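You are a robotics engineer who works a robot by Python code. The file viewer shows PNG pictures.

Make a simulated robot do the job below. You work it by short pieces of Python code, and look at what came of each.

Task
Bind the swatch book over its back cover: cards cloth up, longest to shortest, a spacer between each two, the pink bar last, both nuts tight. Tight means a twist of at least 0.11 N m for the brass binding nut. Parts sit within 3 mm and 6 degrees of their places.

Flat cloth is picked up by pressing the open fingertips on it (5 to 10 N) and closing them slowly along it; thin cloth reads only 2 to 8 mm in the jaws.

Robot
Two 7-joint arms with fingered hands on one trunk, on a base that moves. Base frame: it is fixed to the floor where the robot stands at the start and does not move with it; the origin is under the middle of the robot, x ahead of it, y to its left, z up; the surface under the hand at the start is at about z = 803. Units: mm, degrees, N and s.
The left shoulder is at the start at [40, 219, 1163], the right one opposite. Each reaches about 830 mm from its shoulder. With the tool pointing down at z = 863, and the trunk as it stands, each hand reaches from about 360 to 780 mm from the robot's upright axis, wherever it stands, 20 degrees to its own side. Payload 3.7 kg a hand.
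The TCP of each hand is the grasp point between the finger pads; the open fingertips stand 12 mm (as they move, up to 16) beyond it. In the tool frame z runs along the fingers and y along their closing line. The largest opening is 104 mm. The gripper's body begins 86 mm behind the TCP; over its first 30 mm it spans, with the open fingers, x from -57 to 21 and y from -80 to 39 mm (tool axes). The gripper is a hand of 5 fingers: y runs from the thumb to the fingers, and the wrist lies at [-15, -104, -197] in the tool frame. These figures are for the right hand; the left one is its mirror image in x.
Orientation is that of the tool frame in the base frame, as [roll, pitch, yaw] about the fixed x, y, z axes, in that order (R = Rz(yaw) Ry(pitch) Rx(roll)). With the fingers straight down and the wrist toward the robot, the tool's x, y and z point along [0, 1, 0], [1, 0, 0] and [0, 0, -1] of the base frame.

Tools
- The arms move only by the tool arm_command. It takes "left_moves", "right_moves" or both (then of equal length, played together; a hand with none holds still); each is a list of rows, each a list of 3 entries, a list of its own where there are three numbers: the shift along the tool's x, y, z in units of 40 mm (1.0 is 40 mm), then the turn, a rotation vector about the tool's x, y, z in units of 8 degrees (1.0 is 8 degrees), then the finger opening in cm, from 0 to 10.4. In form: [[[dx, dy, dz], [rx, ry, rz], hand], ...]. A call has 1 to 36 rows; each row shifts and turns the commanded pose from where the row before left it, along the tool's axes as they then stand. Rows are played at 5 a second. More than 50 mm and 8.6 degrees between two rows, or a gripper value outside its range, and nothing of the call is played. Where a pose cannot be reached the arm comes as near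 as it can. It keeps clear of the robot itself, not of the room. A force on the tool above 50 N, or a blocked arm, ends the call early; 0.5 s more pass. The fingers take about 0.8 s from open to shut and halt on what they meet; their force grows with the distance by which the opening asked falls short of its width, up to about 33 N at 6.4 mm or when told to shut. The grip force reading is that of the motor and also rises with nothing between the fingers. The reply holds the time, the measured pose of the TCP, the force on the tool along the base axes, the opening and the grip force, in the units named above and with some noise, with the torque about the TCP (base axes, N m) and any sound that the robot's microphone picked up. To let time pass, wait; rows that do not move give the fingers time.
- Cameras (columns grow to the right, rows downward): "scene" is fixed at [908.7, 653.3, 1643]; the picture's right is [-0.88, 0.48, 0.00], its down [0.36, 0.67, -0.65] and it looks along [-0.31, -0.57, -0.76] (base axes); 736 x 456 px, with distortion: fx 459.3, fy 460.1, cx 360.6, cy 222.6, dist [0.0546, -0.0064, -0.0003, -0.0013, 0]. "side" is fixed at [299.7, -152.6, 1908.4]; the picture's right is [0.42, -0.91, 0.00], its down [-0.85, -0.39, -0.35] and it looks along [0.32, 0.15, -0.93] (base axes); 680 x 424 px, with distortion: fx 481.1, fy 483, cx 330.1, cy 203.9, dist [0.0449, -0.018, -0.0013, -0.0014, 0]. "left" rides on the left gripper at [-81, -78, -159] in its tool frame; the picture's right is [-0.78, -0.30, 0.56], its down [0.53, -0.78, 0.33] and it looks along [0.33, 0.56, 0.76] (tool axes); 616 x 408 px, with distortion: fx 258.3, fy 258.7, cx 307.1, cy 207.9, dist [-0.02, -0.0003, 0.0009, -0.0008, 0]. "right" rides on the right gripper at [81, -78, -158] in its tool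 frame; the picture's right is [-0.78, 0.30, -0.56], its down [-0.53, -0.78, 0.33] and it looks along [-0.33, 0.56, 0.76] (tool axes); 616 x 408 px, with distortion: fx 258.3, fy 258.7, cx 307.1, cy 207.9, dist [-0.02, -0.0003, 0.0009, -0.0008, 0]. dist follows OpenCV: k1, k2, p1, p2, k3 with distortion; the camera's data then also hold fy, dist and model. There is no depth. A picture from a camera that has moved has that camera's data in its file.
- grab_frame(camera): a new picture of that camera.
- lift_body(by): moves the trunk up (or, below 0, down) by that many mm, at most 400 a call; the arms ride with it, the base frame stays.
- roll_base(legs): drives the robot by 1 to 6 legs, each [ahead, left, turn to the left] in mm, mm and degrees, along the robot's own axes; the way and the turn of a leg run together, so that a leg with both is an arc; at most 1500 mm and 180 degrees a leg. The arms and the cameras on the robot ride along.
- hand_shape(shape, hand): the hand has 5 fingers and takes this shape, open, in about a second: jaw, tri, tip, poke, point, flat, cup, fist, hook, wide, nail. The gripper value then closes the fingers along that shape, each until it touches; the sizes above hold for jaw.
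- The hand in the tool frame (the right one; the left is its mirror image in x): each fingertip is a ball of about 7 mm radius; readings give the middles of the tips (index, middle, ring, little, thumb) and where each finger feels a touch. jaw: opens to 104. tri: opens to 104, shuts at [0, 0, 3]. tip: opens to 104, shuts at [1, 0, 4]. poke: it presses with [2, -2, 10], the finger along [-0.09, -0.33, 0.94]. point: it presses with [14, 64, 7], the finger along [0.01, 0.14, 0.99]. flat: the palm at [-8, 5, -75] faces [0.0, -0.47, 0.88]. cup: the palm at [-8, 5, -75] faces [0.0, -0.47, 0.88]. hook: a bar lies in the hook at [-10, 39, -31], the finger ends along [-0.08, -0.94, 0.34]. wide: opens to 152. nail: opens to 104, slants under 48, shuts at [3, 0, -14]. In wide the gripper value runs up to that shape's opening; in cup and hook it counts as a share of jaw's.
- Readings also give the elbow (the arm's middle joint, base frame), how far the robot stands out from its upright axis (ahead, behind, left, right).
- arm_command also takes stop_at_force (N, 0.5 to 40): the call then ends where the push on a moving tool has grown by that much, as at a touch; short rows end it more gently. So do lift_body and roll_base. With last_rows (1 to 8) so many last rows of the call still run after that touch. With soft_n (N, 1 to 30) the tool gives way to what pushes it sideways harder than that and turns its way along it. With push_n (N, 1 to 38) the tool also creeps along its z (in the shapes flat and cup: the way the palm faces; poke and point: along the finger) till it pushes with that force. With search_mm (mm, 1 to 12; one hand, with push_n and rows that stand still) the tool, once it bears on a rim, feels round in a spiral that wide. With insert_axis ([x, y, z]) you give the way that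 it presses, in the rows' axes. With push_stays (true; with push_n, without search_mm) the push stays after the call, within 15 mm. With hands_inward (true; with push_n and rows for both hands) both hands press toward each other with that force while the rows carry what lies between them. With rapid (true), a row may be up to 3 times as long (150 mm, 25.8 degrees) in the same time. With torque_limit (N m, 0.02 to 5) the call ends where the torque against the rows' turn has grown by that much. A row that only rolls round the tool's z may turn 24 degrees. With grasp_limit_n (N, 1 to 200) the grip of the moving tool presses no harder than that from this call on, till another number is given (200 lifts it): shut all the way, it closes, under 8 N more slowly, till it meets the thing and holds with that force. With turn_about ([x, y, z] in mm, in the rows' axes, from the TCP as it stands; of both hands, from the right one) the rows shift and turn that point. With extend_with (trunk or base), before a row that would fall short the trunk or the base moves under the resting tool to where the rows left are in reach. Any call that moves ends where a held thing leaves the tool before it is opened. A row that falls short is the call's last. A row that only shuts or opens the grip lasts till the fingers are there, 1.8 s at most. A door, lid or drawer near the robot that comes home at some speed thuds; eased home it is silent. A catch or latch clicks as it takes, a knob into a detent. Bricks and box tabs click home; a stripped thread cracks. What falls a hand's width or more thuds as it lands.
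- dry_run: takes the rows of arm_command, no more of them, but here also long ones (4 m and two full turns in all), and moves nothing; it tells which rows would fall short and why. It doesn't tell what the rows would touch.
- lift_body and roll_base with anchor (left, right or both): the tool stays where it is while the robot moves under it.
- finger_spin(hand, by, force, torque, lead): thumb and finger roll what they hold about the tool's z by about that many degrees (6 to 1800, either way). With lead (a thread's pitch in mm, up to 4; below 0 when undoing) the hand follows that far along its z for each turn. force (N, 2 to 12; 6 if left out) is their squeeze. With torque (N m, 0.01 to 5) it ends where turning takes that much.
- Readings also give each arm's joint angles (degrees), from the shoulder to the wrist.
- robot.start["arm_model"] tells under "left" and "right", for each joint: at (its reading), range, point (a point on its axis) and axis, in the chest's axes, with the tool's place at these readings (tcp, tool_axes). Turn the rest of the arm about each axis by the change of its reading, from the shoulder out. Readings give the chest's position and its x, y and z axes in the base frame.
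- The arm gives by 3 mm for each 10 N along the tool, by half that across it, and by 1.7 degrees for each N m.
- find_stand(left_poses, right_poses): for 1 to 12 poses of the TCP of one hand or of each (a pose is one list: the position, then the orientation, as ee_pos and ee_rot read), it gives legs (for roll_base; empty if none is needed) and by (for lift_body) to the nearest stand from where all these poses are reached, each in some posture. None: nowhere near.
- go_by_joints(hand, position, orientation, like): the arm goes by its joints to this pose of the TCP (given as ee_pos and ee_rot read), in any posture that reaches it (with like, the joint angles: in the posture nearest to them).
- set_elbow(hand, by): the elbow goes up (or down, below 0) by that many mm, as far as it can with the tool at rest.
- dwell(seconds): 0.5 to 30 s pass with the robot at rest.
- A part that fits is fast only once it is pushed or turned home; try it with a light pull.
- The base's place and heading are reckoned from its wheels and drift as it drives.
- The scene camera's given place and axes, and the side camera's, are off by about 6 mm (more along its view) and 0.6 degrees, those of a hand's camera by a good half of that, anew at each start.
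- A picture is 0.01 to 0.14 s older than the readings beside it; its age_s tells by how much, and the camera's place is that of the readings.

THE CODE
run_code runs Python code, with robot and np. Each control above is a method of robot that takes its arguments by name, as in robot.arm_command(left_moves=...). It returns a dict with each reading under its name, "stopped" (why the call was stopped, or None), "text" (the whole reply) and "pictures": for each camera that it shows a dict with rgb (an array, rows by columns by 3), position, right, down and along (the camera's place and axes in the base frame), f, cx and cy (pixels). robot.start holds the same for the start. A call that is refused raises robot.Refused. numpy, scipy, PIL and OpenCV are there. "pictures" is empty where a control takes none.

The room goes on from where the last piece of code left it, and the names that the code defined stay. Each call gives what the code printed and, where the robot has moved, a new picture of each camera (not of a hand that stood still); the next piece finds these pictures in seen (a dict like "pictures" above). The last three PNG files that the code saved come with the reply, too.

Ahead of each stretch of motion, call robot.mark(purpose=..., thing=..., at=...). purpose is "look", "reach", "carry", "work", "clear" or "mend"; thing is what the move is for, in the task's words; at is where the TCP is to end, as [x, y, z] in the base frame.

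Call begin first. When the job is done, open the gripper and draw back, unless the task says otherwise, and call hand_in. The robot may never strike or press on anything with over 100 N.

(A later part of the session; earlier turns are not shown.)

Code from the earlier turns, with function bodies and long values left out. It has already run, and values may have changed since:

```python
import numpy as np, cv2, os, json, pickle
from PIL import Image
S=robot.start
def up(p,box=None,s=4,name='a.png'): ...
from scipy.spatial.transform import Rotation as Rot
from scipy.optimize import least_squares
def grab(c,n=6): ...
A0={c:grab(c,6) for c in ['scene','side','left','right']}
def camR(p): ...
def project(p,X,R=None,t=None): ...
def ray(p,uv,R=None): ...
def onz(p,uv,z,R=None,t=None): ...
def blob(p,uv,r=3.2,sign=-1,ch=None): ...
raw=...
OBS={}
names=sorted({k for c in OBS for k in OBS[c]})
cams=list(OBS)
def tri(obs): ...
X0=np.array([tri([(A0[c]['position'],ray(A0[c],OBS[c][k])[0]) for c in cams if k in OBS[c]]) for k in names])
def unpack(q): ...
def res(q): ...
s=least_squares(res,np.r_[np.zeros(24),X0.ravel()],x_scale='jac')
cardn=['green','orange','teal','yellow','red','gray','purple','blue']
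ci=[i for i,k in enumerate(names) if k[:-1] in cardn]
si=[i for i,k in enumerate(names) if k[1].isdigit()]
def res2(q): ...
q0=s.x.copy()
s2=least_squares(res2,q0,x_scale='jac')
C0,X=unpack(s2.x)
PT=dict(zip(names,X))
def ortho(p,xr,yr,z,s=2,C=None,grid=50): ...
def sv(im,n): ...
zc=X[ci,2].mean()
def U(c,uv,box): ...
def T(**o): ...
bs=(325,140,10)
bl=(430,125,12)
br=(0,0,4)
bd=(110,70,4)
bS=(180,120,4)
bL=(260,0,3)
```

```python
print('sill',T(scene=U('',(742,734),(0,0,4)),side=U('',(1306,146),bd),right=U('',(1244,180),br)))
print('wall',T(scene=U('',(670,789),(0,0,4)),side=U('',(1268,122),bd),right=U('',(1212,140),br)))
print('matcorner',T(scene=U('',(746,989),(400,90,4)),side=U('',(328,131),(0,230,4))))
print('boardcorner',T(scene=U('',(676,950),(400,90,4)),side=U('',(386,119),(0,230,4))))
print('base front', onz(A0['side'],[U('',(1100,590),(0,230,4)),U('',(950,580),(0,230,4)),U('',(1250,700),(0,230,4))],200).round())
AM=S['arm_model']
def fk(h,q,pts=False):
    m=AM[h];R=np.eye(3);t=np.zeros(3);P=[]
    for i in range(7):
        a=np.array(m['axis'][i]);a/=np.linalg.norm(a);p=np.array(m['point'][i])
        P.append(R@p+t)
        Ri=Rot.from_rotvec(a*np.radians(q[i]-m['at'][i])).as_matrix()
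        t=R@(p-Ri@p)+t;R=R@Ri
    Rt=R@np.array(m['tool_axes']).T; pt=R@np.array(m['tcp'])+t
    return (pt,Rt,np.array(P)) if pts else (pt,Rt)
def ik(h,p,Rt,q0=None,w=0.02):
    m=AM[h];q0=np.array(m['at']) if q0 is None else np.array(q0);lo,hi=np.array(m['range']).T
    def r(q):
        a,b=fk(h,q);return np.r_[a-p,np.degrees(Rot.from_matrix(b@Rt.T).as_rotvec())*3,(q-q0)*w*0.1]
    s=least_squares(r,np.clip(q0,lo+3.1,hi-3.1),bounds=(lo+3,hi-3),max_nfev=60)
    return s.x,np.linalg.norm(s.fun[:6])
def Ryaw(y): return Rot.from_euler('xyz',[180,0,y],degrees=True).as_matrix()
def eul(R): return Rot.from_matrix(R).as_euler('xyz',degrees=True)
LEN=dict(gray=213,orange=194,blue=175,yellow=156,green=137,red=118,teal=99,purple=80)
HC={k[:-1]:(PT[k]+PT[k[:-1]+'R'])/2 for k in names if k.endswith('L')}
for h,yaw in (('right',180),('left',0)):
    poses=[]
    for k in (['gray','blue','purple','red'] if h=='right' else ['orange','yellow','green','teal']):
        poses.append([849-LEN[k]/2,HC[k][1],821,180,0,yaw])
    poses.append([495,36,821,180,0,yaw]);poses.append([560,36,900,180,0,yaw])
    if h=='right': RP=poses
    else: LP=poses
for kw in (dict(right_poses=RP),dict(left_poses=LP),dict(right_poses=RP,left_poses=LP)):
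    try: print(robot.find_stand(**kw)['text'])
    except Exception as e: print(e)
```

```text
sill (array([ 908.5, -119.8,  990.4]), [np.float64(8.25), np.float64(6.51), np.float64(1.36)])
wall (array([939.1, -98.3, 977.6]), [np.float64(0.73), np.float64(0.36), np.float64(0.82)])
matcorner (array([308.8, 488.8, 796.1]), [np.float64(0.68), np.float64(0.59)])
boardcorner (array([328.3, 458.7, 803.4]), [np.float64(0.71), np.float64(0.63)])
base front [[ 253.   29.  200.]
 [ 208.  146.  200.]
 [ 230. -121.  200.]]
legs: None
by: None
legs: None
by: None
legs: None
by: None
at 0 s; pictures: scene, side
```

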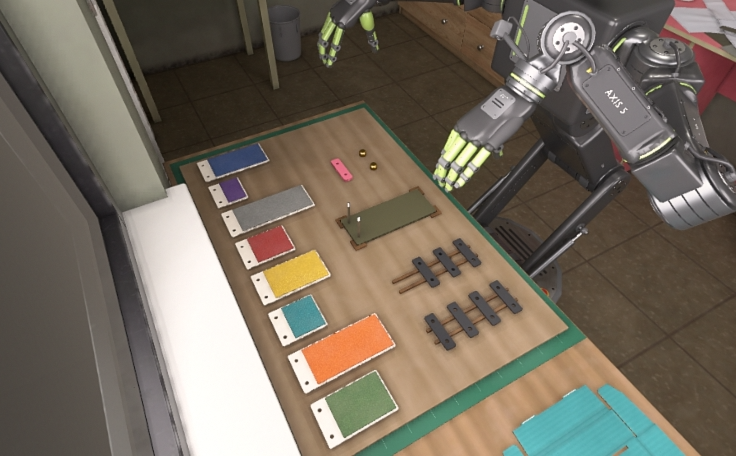

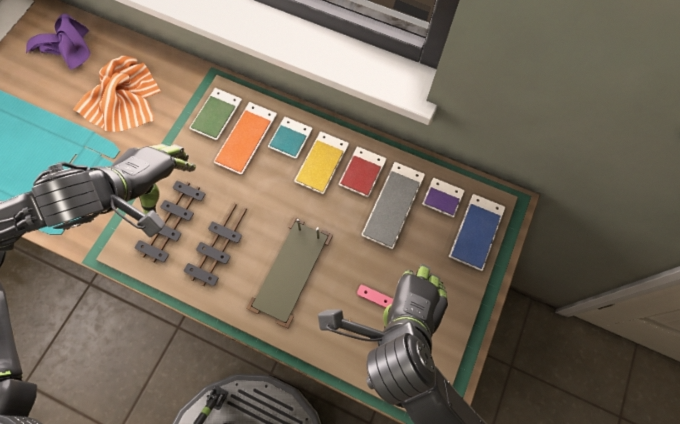

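```python
for h,PP in (('right',RP),('left',LP)):
    for p in PP:
        try: print(h,np.round(p),robot.find_stand(**{h+'_poses':[p]})['text'].replace('\n',' '))
        except Exception as e: print(e)
p,R,P=fk('right',AM['right']['at'],True)
print(np.linalg.norm(P[1]-P[3]),np.linalg.norm(P[3]-P[5]))
for bx,bz in ((0,0),(150,0),(150,-100),(200,0),(200,-80),(220,-50)):
    print('base',bx,bz)
    for h,PP in (('right',RP),('left',LP)):
        for pp in PP:
            q,e=ik(h,np.array(pp[:3])-[bx+1.5,0,1162+bz],Ryaw(pp[5]))
            print('  ',h,np.round(pp[:3]),q.round(),round(e,1))
```

```text
right [ 742. -119.  821.  180.    0.  180.] legs: [[0.0, -75.0, 0.0], [0.0, 0.0, 60.0]] by: -100.0
right [ 762. -324.  821.  180.    0.  180.] legs: [[375.0, -750.0, 0.0], [0.0, 0.0, 60.0]] by: 0.0
right [ 809. -222.  821.  180.    0.  180.] legs: [[375.0, -750.0, 0.0], [0.0, 0.0, 90.0]] by: 0.0
right [790. -16. 821. 180.   0. 180.] legs: None by: None
right [495  36 821 180   0 180] legs: [[0.0, 0.0, 15.0]] by: 0.0
right [560  36 900 180   0 180] legs: [[0.0, 75.0, 0.0], [0.0, 0.0, 15.0]] by: 0.0
left [752. 293. 821. 180.   0.   0.] legs: [[0.0, 300.0, 0.0], [0.0, 0.0, -60.0]] by: -100.0
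left [771.  87. 821. 180.   0.   0.] legs: [[0.0, 75.0, 0.0], [0.0, 0.0, -60.0]] by: -100.0
left [780. 396. 821. 180.   0.   0.] legs: None by: None
left [800. 190. 821. 180.   0.   0.] legs: None by: None
left [495  36 821 180   0   0] legs: [] by: -100.0
left [560  36 900 180   0   0] legs: [[0.0, 0.0, -15.0]] by: 0.0
317.8196029196437 293.5185343381232
base 0 0
   right [ 742. -119.  821.] [  78.    6. -144.   11. -161.  -55. -112.] 85.5
   right [ 762. -324.  821.] [  77.   19. -144.    6. -161.  -59. -123.] 111.9
   right [ 809. -222.  821.] [  78.   11. -144.    9. -161.  -49. -119.] 127.4
   right [790. -16. 821.] [  79.   -3. -144.   11. -161.  -41. -109.] 117.6
   right [495  36 821] [ 101.    7. -144.   79. -161.  -22. -106.] 22.9
   right [560  36 900] [ 106.    5. -144.   65. -161.  -37. -100.] 35.2
   left [752. 293. 821.] [  76.   16.  -75.    7.  113.  -63. -108.] 94.4
   left [771.  87. 821.] [ 75.  -0. -55.   7.  92. -54. -95.] 95.4
   left [780. 396. 821.] [  78.   23. -102.    7.  140.  -57. -116.] 130.6
   left [800. 190. 821.] [  75.    7.  -62.    8.  100.  -54. -102.] 114.8
   left [495  36 821] [ 56.  25. -62.  78.  85. -69. -49.] 0.0
   left [560  36 900] [ 68.  17. -58.  61.  89. -78. -55.] 0.0
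base 150 0
   right [ 742. -119.  821.] [  90.   19. -144.   49. -161.  -51. -117.] 47.3
   right [ 762. -324.  821.] [  74.   25. -144.    5. -161.  -84. -121.] 48.7
   right [ 809. -222.  821.] [  75.   15. -144.    5. -161.  -75. -115.] 53.4
   right [790. -16. 821.] [  84.    3. -144.   29. -161.  -52. -107.] 47.7
   right [495  36 821] [ 106.   11. -139.  110.  -98.    5. -169.] 0.0
   right [560  36 900] [ 120.    9. -141.  111.  -90.    1. -169.] 28.6
   left [752. 293. 821.] [  75.   20.  -75.    8.  114.  -86. -108.] 6.4
   left [771.  87. 821.] [ 76.   1. -80.   7. 117. -75. -93.] 2.2
   left [780. 396. 821.] [  74.   27.  -56.    8.   95.  -83. -115.] 44.3
   left [800. 190. 821.] [  76.   10.  -85.    8.  123.  -76. -101.] 21.5
   left [495  36 821] [ 48.  39. -69. 115.  73. -62. -25.] 0.0
   left [560  36 900] [ 56.  33. -58. 106.  83. -75. -29.] 0.0
base 150 -100
   right [ 742. -119.  821.] [ 115.   28. -144.   96. -111.    1. -169.] 96.9
   right [ 762. -324.  821.] [  83.   26. -144.    5. -161.  -94. -114.] 56.7
   right [ 809. -222.  821.] [  84.   16. -144.    5. -161.  -85. -108.] 56.6
   right [790. -16. 821.] [  96.    5. -144.   35. -161.  -58. -100.] 49.7
   right [495  36 821] [ 119.   17. -131.  120.  -90.   13. -169.] 12.4
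   right [560  36 900] [ 113.   26. -111.  115.  -90.   35. -169.] 43.4
   left [752. 293. 821.] [ 79.  26. -52.  22.  93. -96. -95.] 0.0
   left [771.  87. 821.] [ 78.  10. -58.  30.  94. -84. -75.] 0.0
   left [780. 396. 821.] [  85.   28.  -72.    8.  108.  -91. -110.] 36.0
   left [800. 190. 821.] [ 86.  10. -86.   8. 123. -86. -95.] 12.3
   left [495  36 821] [ 56.  38. -59. 122.  81. -75. -17.] 0.0
   left [560  36 900] [ 67.  32. -54. 107.  91. -83. -21.] 0.0
base 200 0
   right [ 742. -119.  821.] [  97.   26. -144.   71. -161.  -36. -122.] 47.4
   right [ 762. -324.  821.] [  73.   26. -144.    5. -161.  -91. -121.] 46.4
   right [ 809. -222.  821.] [  74.   16. -144.    5. -161.  -83. -114.] 45.8
   right [790. -16. 821.] [  92.    8. -144.   52. -161.  -41. -110.] 39.5
   right [495  36 821] [  80.   27. -110.  120. -117.   37. -169.] 0.0
   right [560  36 900] [ 119.   12. -138.  117.  -90.    6. -169.] 13.8
   left [752. 293. 821.] [ 60.  37. -53.  47.  98. -86. -89.] 0.0
   left [771.  87. 821.] [ 66.  20. -67.  52.  98. -71. -69.] 0.0
   left [780. 396. 821.] [  73.   29.  -52.    8.   93.  -90. -116.] 17.5
   left [800. 190. 821.] [ 69.  21. -63.  31. 101. -80. -88.] 0.0
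   left [495  36 821] [ 46.  42. -72. 125.  67. -61. -17.] 0.0
   left [560  36 900] [ 54.  37. -60. 118.  80. -73. -21.] 0.0
base 200 -80
   right [ 742. -119.  821.] [ 115.   31. -144.  103. -112.    4. -169.] 82.2
   right [ 762. -324.  821.] [  80.   28. -144.    5. -161. -100. -115.] 57.3
   right [ 809. -222.  821.] [  81.   17. -144.    5. -161.  -91. -108.] 53.0
   right [790. -16. 821.] [ 102.   10. -144.   58. -161.  -44. -105.] 43.6
   right [495  36 821] [  91.   29. -105.  125. -104.   41. -169.] 0.0
   right [560  36 900] [ 112.   26. -111.  121.  -90.   34. -169.] 25.3
   left [752. 293. 821.] [ 68.  41. -56.  54. 102. -90. -81.] 0.0
   left [771.  87. 821.] [ 71.  22. -62.  59.  96. -78. -61.] 0.0
   left [780. 396. 821.] [  81.   30.  -62.    8.   99.  -98. -112.] 9.5
   left [800. 190. 821.] [ 72.  24. -54.  42.  94. -88. -78.] 0.0
   left [495  36 821] [ 54.  42. -65. 131.  75. -70. -10.] 0.0
   left [560  36 900] [ 62.  35. -53. 119.  88. -82. -15.] 0.0
base 220 -50
   right [ 742. -119.  821.] [ 111.   31. -144.  104. -114.    4. -169.] 73.4
   right [ 762. -324.  821.] [  77.   28. -144.    5. -161. -100. -117.] 57.6
   right [ 809. -222.  821.] [  78.   17. -144.    5. -161.  -91. -110.] 53.3
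   right [790. -16. 821.] [ 101.   12. -144.   64. -161.  -38. -108.] 40.0
   right [495  36 821] [  75.   30.  -96.  127. -115.   51. -169.] 0.0
   right [560  36 900] [ 116.   23. -121.  122.  -90.   24. -169.] 15.1
   left [752. 293. 821.] [ 64.  45. -59.  61. 105. -85. -81.] 0.0
   left [771.  87. 821.] [ 63.  24. -57.  65.  90. -78. -59.] 0.0
   left [780. 396. 821.] [  78.   30.  -60.    8.   99.  -98. -114.] 1.1
   left [800. 190. 821.] [ 69.  29. -62.  51. 101. -81. -76.] 0.0
   left [495  36 821] [ 52.  44. -71. 133.  69. -65.  -8.] 0.0
   left [560  36 900] [ 58.  37. -56. 123.  84. -78. -14.] 0.0
at 0 s; pictures: scene, side
```

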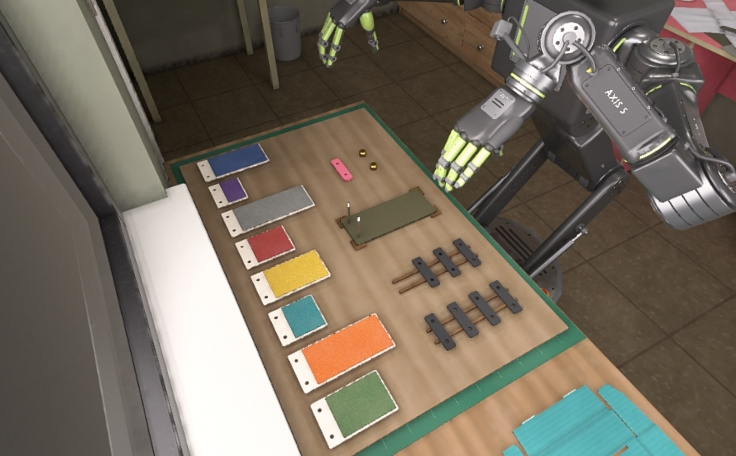

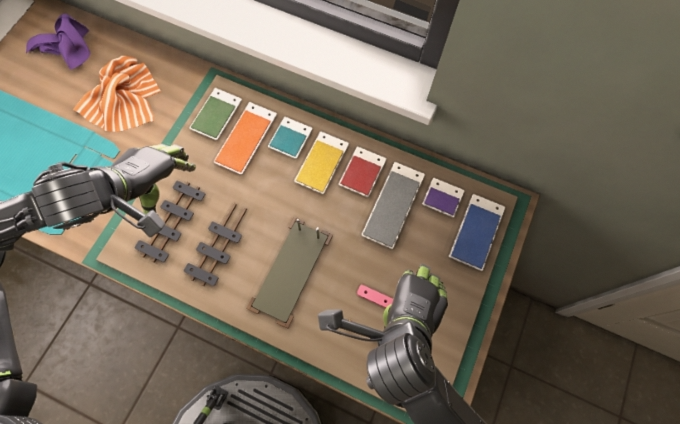

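```python
for p in ([760,219,900,180,0,90],[800,219,900,180,0,90],[840,219,900,180,0,90],[840,700,900,180,0,90],[880,219,1100,180,-60,90],[800,600,850,180,0,90]):
    print(p,robot.find_stand(left_poses=[p])['text'].replace('\n',' '))
for l,r in (([760,219,900,180,0,90],[760,-219,900,180,0,90]),([790,219,900,180,0,90],[790,-219,900,180,0,90]),([830,219,900,180,0,90],[830,-219,900,180,0,90])):
    print(l,robot.find_stand(left_poses=[l],right_poses=[r])['text'].replace('\n',' '))
def gam(p,g=0.5): return (255*(np.clip(p['f32'],0,255)/255)**g).astype(np.uint8)
up(gam(A0['side']),(0,180,680,424),2.5,'a.png')
up(gam(A0['right']),(0,150,616,408),2.5,'b.png')
up(gam(A0['left']),(200,250,616,408),3,'c.png')
```

```text
[760, 219, 900, 180, 0, 90] legs: [[0.0, 0.0, -60.0]] by: 0.0
[800, 219, 900, 180, 0, 90] legs: [[0.0, 75.0, 0.0], [0.0, 0.0, -60.0]] by: 0.0
[840, 219, 900, 180, 0, 90] legs: [[0.0, 75.0, 0.0], [0.0, 0.0, -60.0]] by: 0.0
[840, 700, 900, 180, 0, 90] legs: [[0.0, 600.0, 0.0], [0.0, 0.0, -60.0]] by: 0.0
[880, 219, 1100, 180, -60, 90] legs: [[0.0, 0.0, -60.0]] by: 0.0
[800, 600, 850, 180, 0, 90] legs: [[0.0, 450.0, 0.0], [0.0, 0.0, -60.0]] by: -100.0
[760, 219, 900, 180, 0, 90] legs: None by: None
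[790, 219, 900, 180, 0, 90] legs: None by: None
[830, 219, 900, 180, 0, 90] legs: None by: None
at 0 s; pictures: scene, side, a.png, b.png, c.png
```

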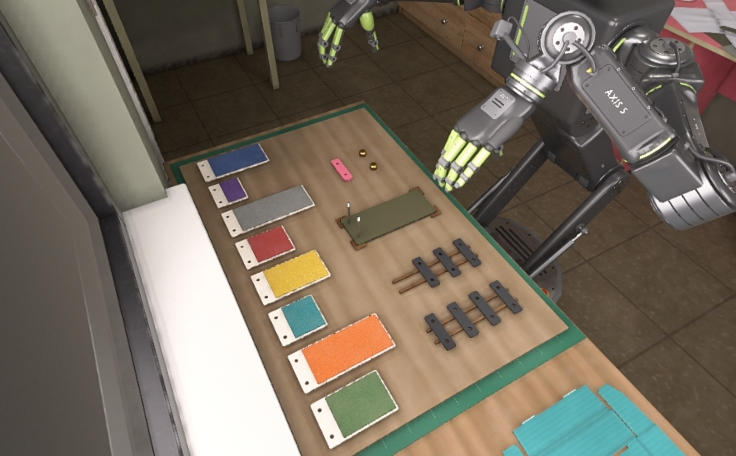

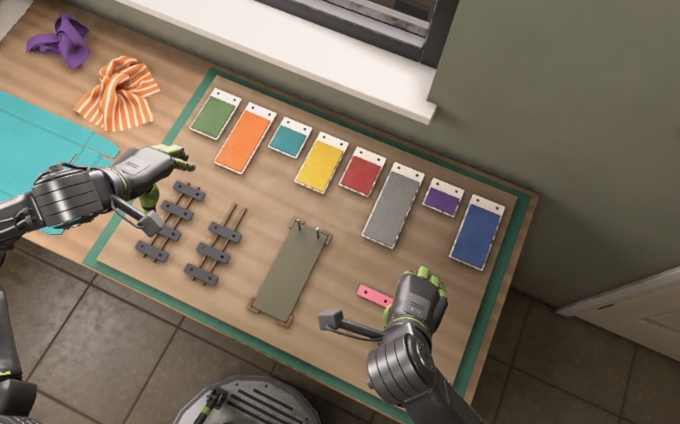

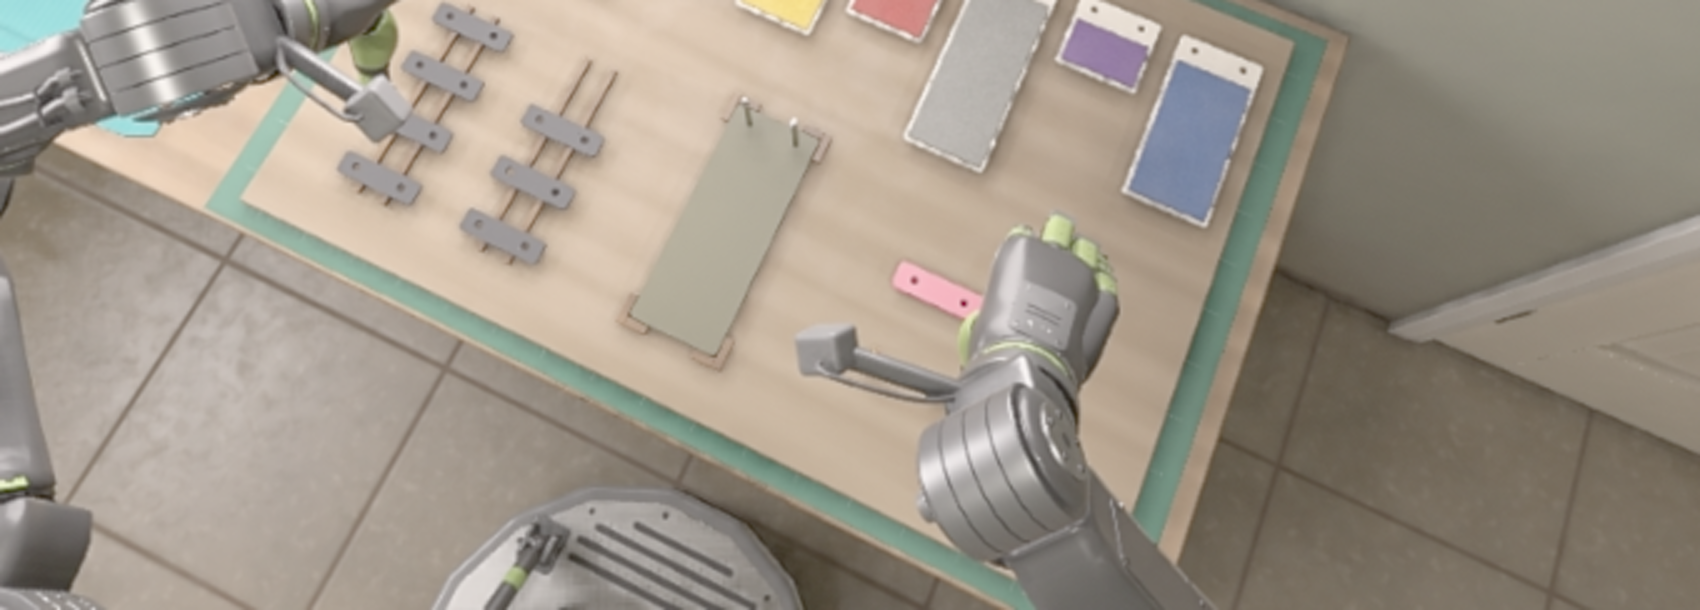

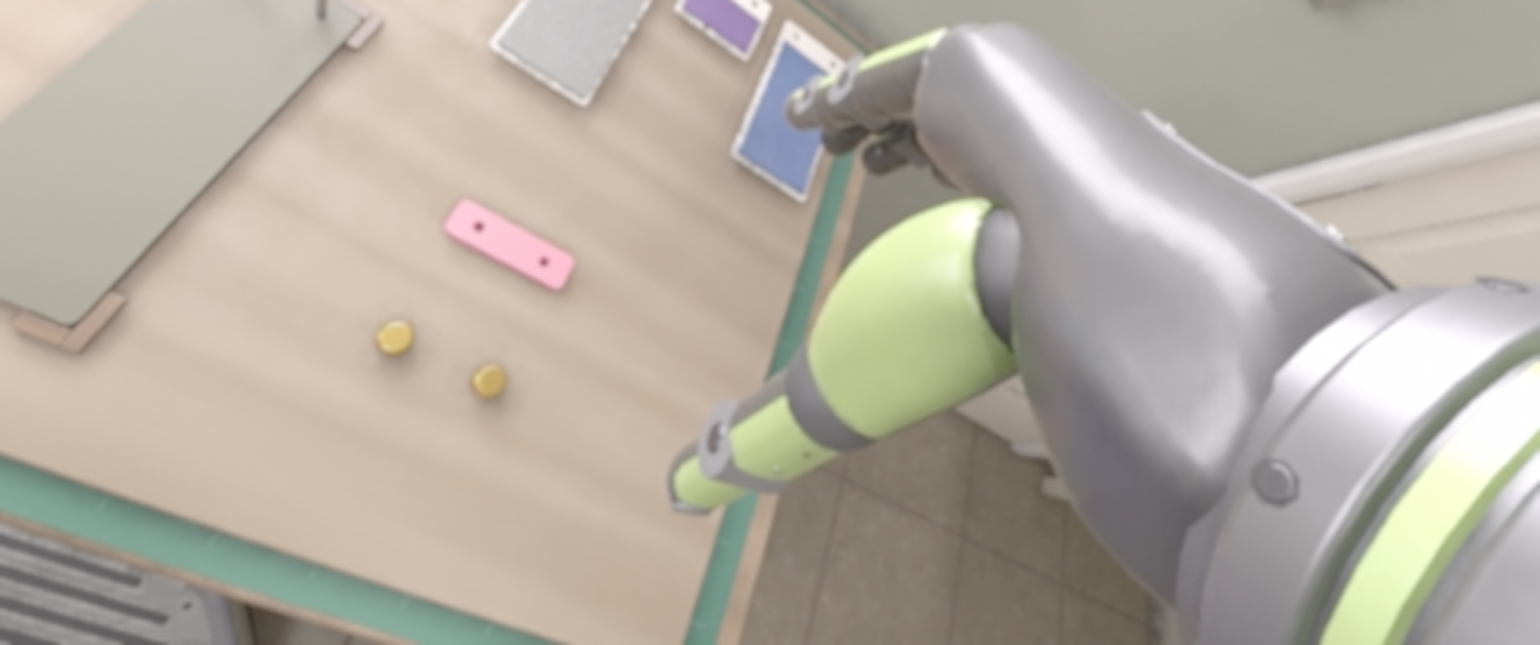

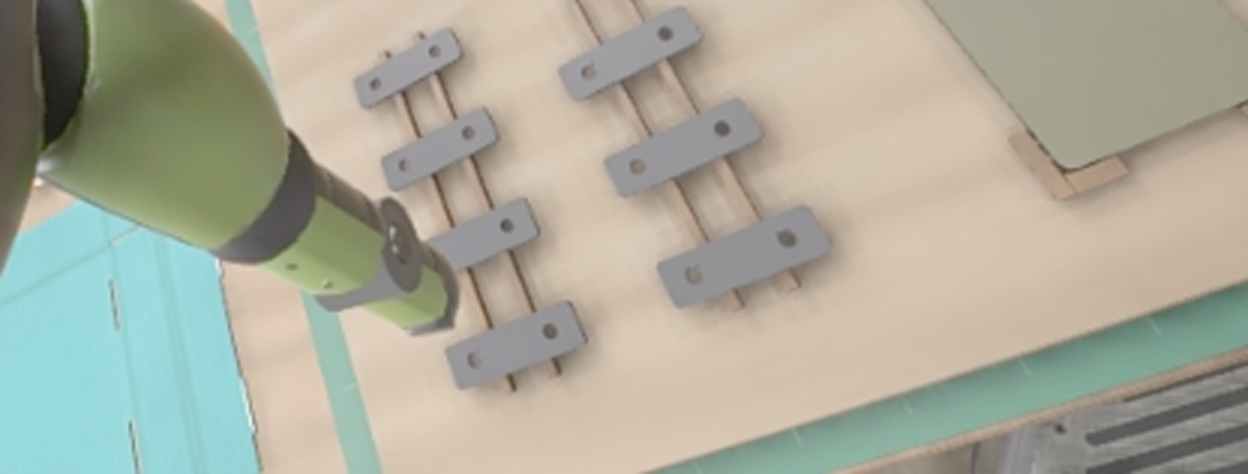

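```python
from scipy.spatial.transform import Slerp
ST={k:v for k,v in S.items() if k!='pictures'}
GRIP={'left':10.4,'right':10.4}
def pose(h): return np.array(ST[h+'_ee_pos'],float),Rot.from_euler('xyz',ST[h+'_ee_rot'],degrees=True).as_matrix()
def upd(r):
    ST.update({k:v for k,v in r.items() if k!='pictures'}); return r
def show(r,hs=('left','right'),extra=()):
    print('t',r.get('clock'),'stopped:',r['stopped'])
    for h in hs:
        print(h,{k:r.get(h+'_'+k) for k in ('ee_pos','ee_rot','force','ft_torque','grip_width','finger_force','joint angles')+tuple(extra)})
    known=('left_','right_','clock','stopped','text','pictures','stands out','chest axes')
    print({k:v for k,v in r.items() if not k.startswith(known)})
def rows_from(p,R,seq):
    rows=[]
    for p1,R1,g in seq:
        d=R.T@(np.array(p1)-p)/40; w=np.degrees(Rot.from_matrix(R.T@R1).as_rotvec())/8
        rows.append([[float(x) for x in d],[float(x) for x in w],float(g)]); p=np.array(p1,float);R=R1
    return rows
def plan(p0,R0,g0,wps,v=36,w=7.8,n=None,rnd=25,ease=0.25):
    # wps: (pos,R or None,grip or None); corners rounded, eased at both ends
    P=[np.array(p0,float)];Rs=[R0];G=[g0]
    for p,R,g in wps:
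        P.append(np.array(p,float));Rs.append(Rs[-1] if R is None else R);G.append(G[-1] if g is None else g)
    L=[max(np.linalg.norm(P[i+1]-P[i])/v,np.degrees(Rot.from_matrix(Rs[i].T@Rs[i+1]).magnitude())/w,1e-3) for i in range(len(P)-1)]
    t=np.r_[0,np.cumsum(L)];sl=Slerp(t,Rot.from_matrix(np.array(Rs)));P=np.array(P)
    def pos(s):
        for i in range(1,len(P)-1):
            a=min(rnd/max(np.linalg.norm(P[i]-P[i-1]),1e-6),.45)*L[i-1];b=min(rnd/max(np.linalg.norm(P[i+1]-P[i]),1e-6),.45)*L[i]
            if t[i]-a<s<t[i]+b:
                A=P[i]+(P[i-1]-P[i])*a/L[i-1];B=P[i]+(P[i+1]-P[i])*b/L[i];u=(s-t[i]+a)/(a+b)
                return (1-u)**2*A+2*u*(1-u)*P[i]+u*u*B
        return np.array([np.interp(s,t,P[:,k]) for k in range(3)])
    N=n or int(np.ceil(t[-1]+1.3))
    wt=np.ones(N)
    if N>=4: wt[0]=.55;wt[-1]=.35;wt[-2]=.8
    s=np.cumsum(wt)/wt.sum()*t[-1]
    return [(pos(x),sl(min(x,t[-1])).as_matrix(),float(np.interp(x,t,G))) for x in s]
def mv(left=None,right=None,v=36,w=7.8,rnd=25,n=None,dry=False,hold=0,**kw):
    W={h:x for h,x in (('left',left),('right',right)) if x is not None}
    N=n or max(len(plan(*pose(h),GRIP[h],x,v,w,rnd=rnd)) for h,x in W.items())
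    a={}
    for h,x in W.items():
        seq=plan(*pose(h),GRIP[h],x,v,w,n=N,rnd=rnd); seq+= [seq[-1]]*hold
        a[h+'_moves']=rows_from(*pose(h),seq)
        if not dry: GRIP[h]=seq[-1][2]
    if dry: return robot.dry_run(**a)
    return upd(robot.arm_command(**a,**kw))
tgt=[290,335,950]
print(mv(left=[(tgt,Ryaw(0),None)],dry=True)['text'])
print(ik('left',np.array(tgt)-[1.5,0,1162],Ryaw(0)))
```

```text
every row is in reach
left fingertips at the last pose, as now bent (base frame): [[283.0, 277.0, 949.0], [300.0, 276.0, 948.0], [317.0, 275.0, 952.0], [332.0, 278.0, 971.0], [289.0, 394.0, 950.0]]
(array([ 73.35100766,  95.642838  , -77.75768241, 118.72964015,
       124.80004914, -72.58807321, -73.69747962]), np.float64(0.00045120799538929585))
at 0 s; pictures: scene, side
```

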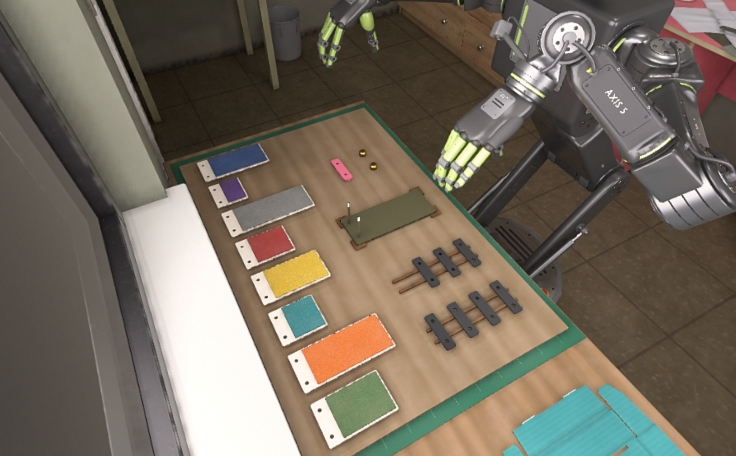

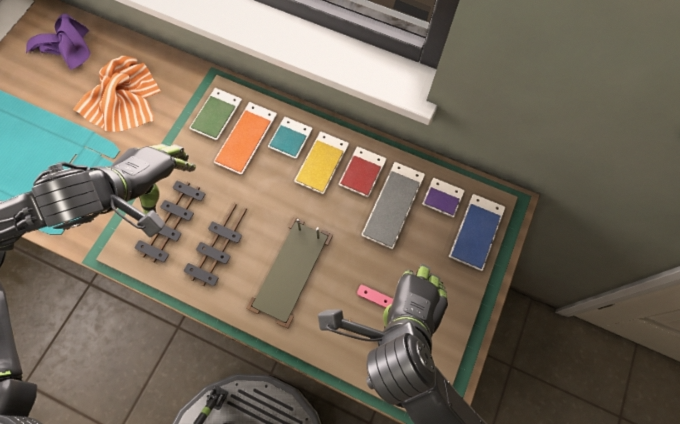

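```python
robot.mark(purpose='look',thing='room for the base under the bench',at=tgt)
r=mv(left=[(tgt,Ryaw(0),None)])
print(r['text'])
A1={c:grab(c,5) for c in ['scene','side','left']}
up(A1['left'],None,2.5,'a.png')
```

```text
clock: 3.6
left_ee_pos: [288.2, 335.1, 951.6]
left_ee_rot: [180.0, 0.3, 0.2]
left_force: [0.9, -0.7, -0.1]
left_ft_torque: [0.0, 0.0, -0.02]
left_grip_width: 103.5
left_finger_force: 0.1
left_shape: jaw
left_fingertips: [[-5.2, 58.1, 2.9], [10.8, 59.4, 3.5], [27.8, 60.0, 0.1], [42.2, 57.2, -19.0], [0.2, -59.1, 1.6]]
left_joint angles: [45.4, 97.7, -52.0, 119.2, 127.9, -69.7, -75.9]
left_elbow: [26.4, 537.7, 1190.1]
right_ee_pos: [463.1, -203.3, 1104.0]
right_ee_rot: [-179.9, 0.2, 90.0]
right_force: [1.0, 0.6, 0.2]
right_ft_torque: [0.0, 0.01, 0.0]
right_grip_width: 103.6
right_finger_force: 0.0
right_shape: jaw
right_fingertips: [[5.8, 58.0, 2.4], [-11.7, 58.4, 3.7], [-27.7, 58.6, 0.0], [-43.1, 56.7, -19.2], [0.0, -58.6, 2.1]]
right_joint angles: [78.4, 46.6, -45.7, 118.7, -116.0, 108.2, -124.8]
right_elbow: [266.8, -439.8, 1130.6]
left joints allow a turn about the tool's z of: [150.0, -60.0]
trunk travel left (down, up): [-400.0, 71.0]
robot x, y, heading: [4.7, 3.0, -0.3]
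stands out: [538.0, 344.0, 602.0, 515.0]
chest position: [2.0, 1.2, 1162.9]
chest axes: [[1.0, 0.0, -0.0011], [0.0, 1.0, -0.0008], [0.0011, 0.0008, 1.0]]
at 4 s; pictures: scene, left, side, a.png
```

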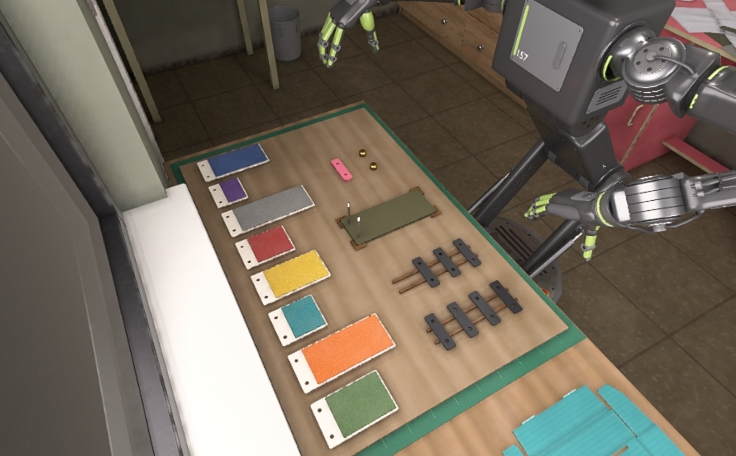

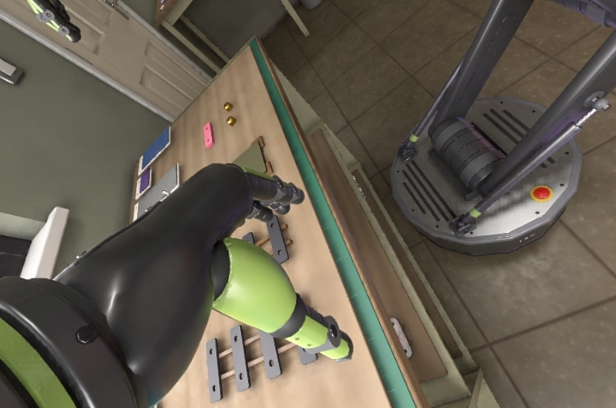

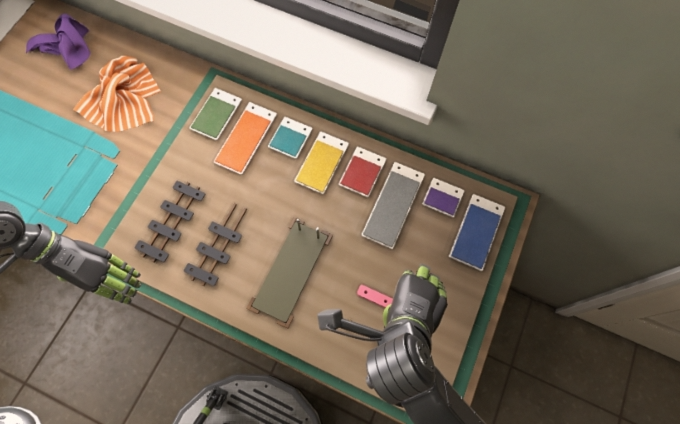

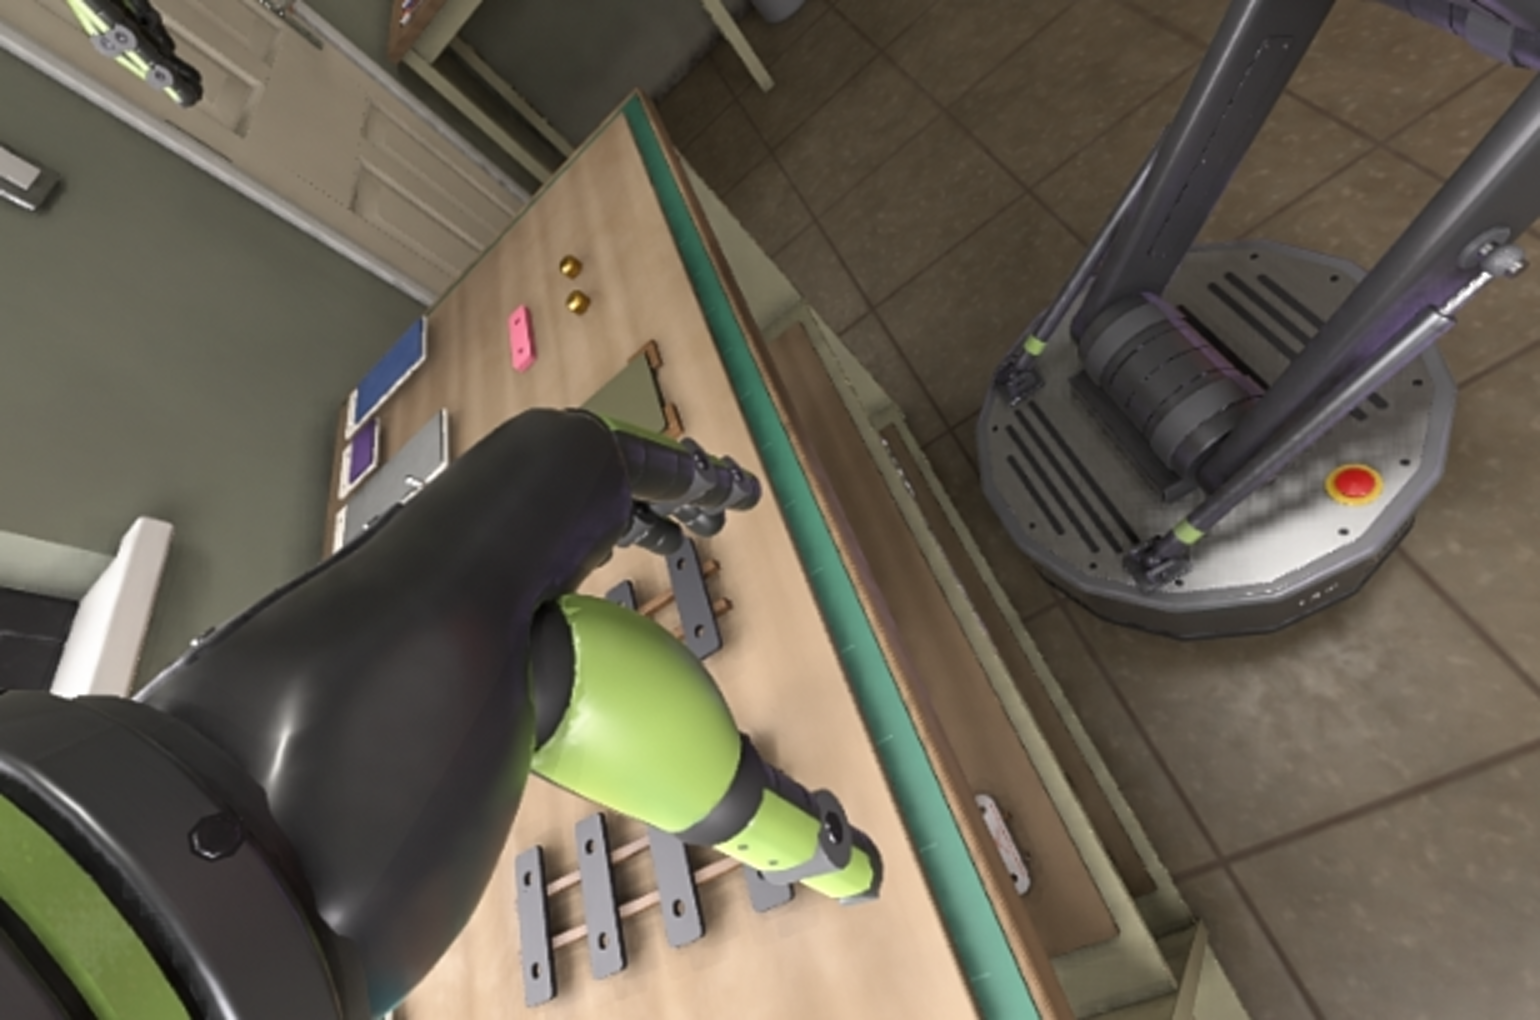

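```python
b=(0,0,2.5);p=A1['left']
print(p['position'])
print('cab bottom',onz(p,[U('',x,b) for x in [(907,418),(1050,665),(1195,920)]],0).round())
print('top edge',onz(p,[U('',x,b) for x in [(650,100),(860,575),(1070,1015)]],790).round())
pts=[U('',x,b) for x in [(978,420),(980,485),(1020,548),(1095,595),(1195,610),(1300,585),(1385,540),(1440,470),(1455,400),(1425,320),(1350,265),(1250,240),(1000,368)]]
for z in (150,200,250,300):
    q=onz(p,pts,z)[:,:2]
    s=least_squares(lambda c:np.linalg.norm(q-c[:2],axis=1)-c[2],[0,0,250]);print(z,s.x.round(),np.abs(s.fun).max().round())
for x in [(985,800),(1025,890),(885,440),(912,495),(800,325),(1118,935),(1175,990),(1205,925)]:
    d=ray(p,U('',x,b))[0];t=p['position']
    print(x,[(t+d*(xx-t[0])/d[0]).round() for xx in (300,325,350)])
up(A1['left'],(280,100,520,408),4,'a.png')
```

```text
[ 209.   414.4 1110.2]
cab bottom [[ 315. -413.    0.]
 [ 321.  154.    0.]
 [ 326.  521.    0.]]
top edge [[ 301. -404.  790.]
 [ 307.  249.  790.]
 [ 302.  461.  790.]]
150 [-22. -40. 284.] 5.0
200 [-10. -17. 270.] 5.0
250 [  2.   7. 255.] 5.0
300 [ 14.  31. 240.] 4.0
(985, 800) [array([300., 378., 778.]), array([325., 368., 686.]), array([350., 358., 595.])]
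(1025, 890) [array([300., 417., 781.]), array([325., 418., 690.]), array([350., 418., 600.])]
(885, 440) [array([300., -26., 509.]), array([ 325., -147.,  343.]), array([ 350., -268.,  178.])]
(912, 495) [array([300.,  67., 530.]), array([325., -28., 371.]), array([ 350., -124.,  211.])]
(800, 325) [array([ 300., -123.,  635.]), array([ 325., -271.,  505.]), array([ 350., -418.,  374.])]
(1118, 935) [array([300., 455., 640.]), array([325., 466., 511.]), array([350., 477., 382.])]
(1175, 990) [array([300., 498., 556.]), array([325., 521., 403.]), array([350., 545., 251.])]
(1205, 925) [array([300., 510., 183.]), array([325., 537., -72.]), array([ 350.,  563., -327.])]
at 4 s; pictures: a.png
```

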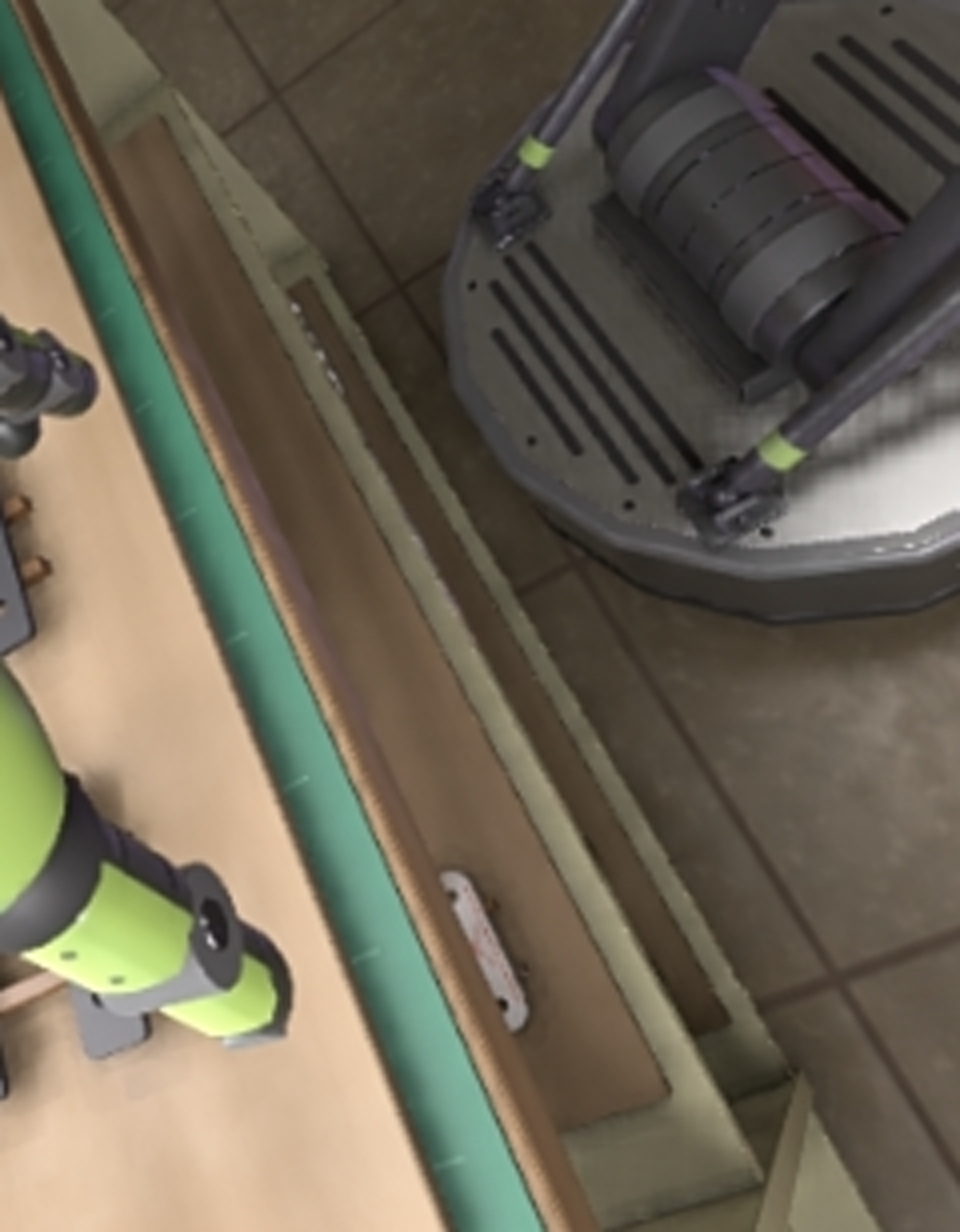

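```python
# fast analytic-ish reach test for the left arm over the elbow's swivel
def Rz(a): return Rot.from_euler('z',a,degrees=True).as_matrix()
def to_chest(p,R,st):
    bx,by,th,dz=st
    return Rz(-th)@(np.array(p,float)-[bx,by,1162.5+dz])-[-3,0,0]*np.ones(3), Rz(-th)@R
TG={}
for k in LEN: TG[k]=([849-LEN[k]/2-8,HC[k][1],820],0)
for k in ['i0','i2','o0','o3']: TG[k]=([HC[k][0]-2.5,HC[k][1],820],0)
TG['pink']=([517,-166,815],0)
TG['pl_gray']=([487,35,823],0);TG['pl_grayU']=([487,35,905],0);TG['pl_sp']=([587,35,905],0)
TG['nutL']=([439,-136,815],45);TG['nutR']=([439,-197,815],45)
qn=np.array(ST['left_joint angles'])
import time
def ikl(p,R,st,q0=None):
    pc,Rc=to_chest(p,R,st)
    return ik('left',pc,Rc,q0 if q0 is not None else [70,90,-70,70,110,-75,-75])
t0=time.time()
for st in [(30,100,-70,-60),(30,100,-80,-60),(30,50,-70,-60),(30,150,-70,-60),(30,150,-85,-60)]:
    print(st)
    for k,(p,y) in TG.items():
        q,e=ikl(p,Ryaw(y),st); print('   ',k,q.round(),round(e,1))
print(time.time()-t0)
print('wood cabinet floor',onz(A1['scene'],[(400,12),(440,48),(495,92)],0,*C0['scene']).round())
print('red cabinet floor',onz(A1['scene'],[(612,180),(660,160),(690,175)],0,*C0['scene']).round())
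print('table legs',onz(A1['scene'],[(158,121),(275,88),(250,54),(287,58)],0,*C0['scene']).round())
up(A1['scene'],(380,0,736,260),4,'a.png')
```

```text
(30, 100, -70, -60)
    gray [ 62.  83. -74.  66. 121. -50. -51.] 0.0
    orange [  92.  117. -113.   46.  142.  -80. -102.] 0.0
    blue [ 78.  38. -71.   8. 109. -57. -62.] 18.4
    yellow [  75.  104. -100.   64.  144.  -58.  -81.] 0.0
    green [ 112.  109. -118.    7.  128.  -94. -120.] 25.9
    red [ 60.  90. -80.  55. 138. -57. -72.] 0.0
    teal [  85.  102. -114.   41.  153.  -73.  -98.] 0.0
    purple [ 77.  48. -77.   8. 120. -64. -72.] 12.2
    i0 [  54.  144. -112.  119.  161.  -35. -107.] 9.0
    i2 [  44.  144. -119.  137.  161.  -19. -112.] 39.0
    o0 [  65.  144. -119.   88.  161.  -61. -117.] 6.0
    o3 [  49.  144. -130.  111.  161.  -49. -125.] 66.2
    pink [ 60.  87. -77. 115.  73. -39.  14.] 0.0
    pl_gray [ 62. 126. -97. 136.  94. -21. -21.] 0.0
    pl_grayU [ 73. 134. -84. 139. 107. -42. -23.] 0.0
    pl_sp [ 73. 125. -83. 117. 118. -48. -39.] 0.0
    nutL [ 46.  76. -66. 140.  32. -85.  91.] 0.0
    nutR [ 70.  67. -88. 129.  37. -83.  93.] 0.0
(30, 100, -80, -60)
    gray [ 65.  99. -89.  71. 135. -44. -59.] 0.0
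    orange [  96.  127. -112.   36.  138.  -86. -107.] 0.0
    blue [ 76.  51. -75.   8. 117. -62. -64.] 2.9
    yellow [  77.  117. -108.   63.  150.  -59.  -87.] 0.0
    green [ 101.  120. -123.    8.  143.  -92. -124.] 37.3
    red [  78.  104. -104.   58.  145.  -56.  -77.] 0.0
    teal [ 104.  117. -110.   36.  130.  -83.  -96.] 0.0
    purple [ 72.  61. -70.   8. 120. -69. -74.] 0.6
    i0 [  53.  144. -120.  110.  161.  -42. -105.] 46.6
    i2 [  41.  144. -127.  135.  161.  -17. -111.] 69.6
    o0 [  70.  144. -129.   70.  161.  -76. -120.] 38.1
    o3 [  49.  144. -140.  106.  161.  -50. -126.] 93.0
    pink [ 68. 104. -91. 120.  73. -32.  15.] 0.0
    pl_gray [  55.  140. -105.  136.  127.  -12.  -57.] 0.0
    pl_grayU [104. 144. -90. 137. 100. -74. -19.] 21.9
    pl_sp [ 83. 141. -90. 117. 117. -55. -43.] 0.0
    nutL [ 121.   93. -144.  141.   37.  -77.   94.] 18.0
    nutR [ 50.  81. -70. 136.  34. -83.  96.] 0.0
(30, 50, -70, -60)
    gray [ 61.  91. -79.  71. 128. -48. -57.] 0.0
    orange [ 109.  116. -109.   28.  123.  -93. -108.] 0.0
    blue [ 78.  42. -73.   8. 113. -63. -65.] 1.3
    yellow [  78.  107. -104.   61.  147.  -62.  -87.] 0.0
    green [ 106.  112. -119.    7.  133.  -92. -124.] 43.4
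    red [ 64.  95. -88.  57. 145. -58. -78.] 0.0
    teal [ 102.  103. -126.   29.  147.  -82. -103.] 0.0
    purple [ 76.  53. -70.   8. 116. -70. -75.] 0.4
    i0 [  55.  144. -116.  110.  161.  -45. -111.] 20.7
    i2 [  44.  144. -123.  128.  161.  -30. -116.] 53.2
    o0 [  69.  144. -123.   77.  161.  -70. -122.] 5.4
    o3 [  53.  144. -135.   98.  161.  -61. -131.] 68.8
    pink [ 65.  97. -86. 121.  75. -34.  10.] 0.0
    pl_gray [  58.  135. -102.  135.  120.  -18.  -53.] 0.0
    pl_grayU [ 89. 144. -90. 138. 109. -57. -32.] 0.7
    pl_sp [ 77. 133. -87. 116. 122. -53. -48.] 0.0
    nutL [ 118.   82. -144.  141.   38.  -71.   96.] 22.3
    nutR [ 48.  74. -68. 138.  33. -85.  90.] 0.0
(30, 150, -70, -60)
    gray [ 64.  75. -72.  59. 114. -53. -47.] 0.0
    orange [  86.  117. -110.   56.  144.  -72.  -96.] 0.0
    blue [ 78.  34. -70.   7. 106. -50. -59.] 38.0
    yellow [ 67.  99. -92.  64. 143. -54. -76.] 0.0
    green [ 120.  105. -122.    8.  124.  -96. -116.] 9.9
    red [ 59.  83. -73.  52. 129. -58. -66.] 0.0
    teal [  77.  101. -106.   47.  152.  -67.  -92.] 0.0
    purple [ 77.  44. -71.   8. 113. -58. -68.] 26.4
    i0 [  61.  144. -109.  125.  145.  -30.  -88.] 0.0
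    i2 [  48.  144. -117.  141.  161.  -16. -109.] 22.0
    o0 [  62.  144. -116.   98.  161.  -53. -113.] 2.2
    o3 [  46.  144. -126.  122.  161.  -37. -119.] 59.6
    pink [ 57.  78. -70. 108.  72. -44.  14.] 0.0
    pl_gray [ 71. 117. -98. 135.  79. -29.  -1.] 0.0
    pl_grayU [ 74. 123. -81. 137.  97. -44.  -7.] 0.0
    pl_sp [ 70. 117. -79. 116. 112. -46. -29.] 0.0
    nutL [ 56.  67. -72. 131.  34. -86.  89.] 0.0
    nutR [ 62.  58. -74. 119.  36. -86.  86.] 0.0
(30, 150, -85, -60)
    gray [ 65.  99. -90.  68. 136. -44. -57.] 0.0
    orange [  92.  133. -111.   45.  140.  -81. -102.] 0.0
    blue [ 75.  53. -69.   8. 112. -58. -62.] 13.8
    yellow [  78.  119. -108.   65.  149.  -56.  -84.] 0.0
    green [ 100.  123. -126.    8.  148.  -93. -122.] 26.7
    red [  77.  105. -104.   57.  147.  -54.  -75.] 0.0
    teal [  97.  121. -111.   42.  137.  -77.  -93.] 0.0
    purple [ 71.  63. -71.   8. 122. -65. -72.] 8.2
    i0 [  50.  144. -119.  115.  161.  -35. -100.] 51.4
    i2 [  40.  144. -127.  141.  161.   -7. -105.] 67.8
    o0 [  68.  144. -130.   75.  161.  -72. -115.] 53.0
    o3 [  44.  144. -140.  117.  161.  -36. -119.] 99.6
    pink [ 70. 103. -92. 117.  73. -33.  17.] 0.0
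    pl_gray [  49.  138. -103.  136.  126.   -5.  -49.] 0.0
    pl_grayU [100. 144. -90. 137.  97. -68. -13.] 17.2
    pl_sp [ 83. 141. -90. 118. 114. -53. -37.] 0.0
    nutL [ 73.  92. -97. 141.  33. -79. 101.] 0.5
    nutR [ 51.  81. -69. 131.  37. -82.  96.] 0.0
14.923516035079956
wood cabinet floor [[-1063. -2311.     0.]
 [-1025. -1725.     0.]
 [-1018. -1125.     0.]]
red cabinet floor [[-1028.  -227.     0.]
 [-1359.  -215.     0.]
 [-1391.   -67.     0.]]
table legs [[  877. -1822.     0.]
 [  162. -1822.     0.]
 [  159. -2276.     0.]
 [  -42. -2113.     0.]]
at 4 s; pictures: a.png
```

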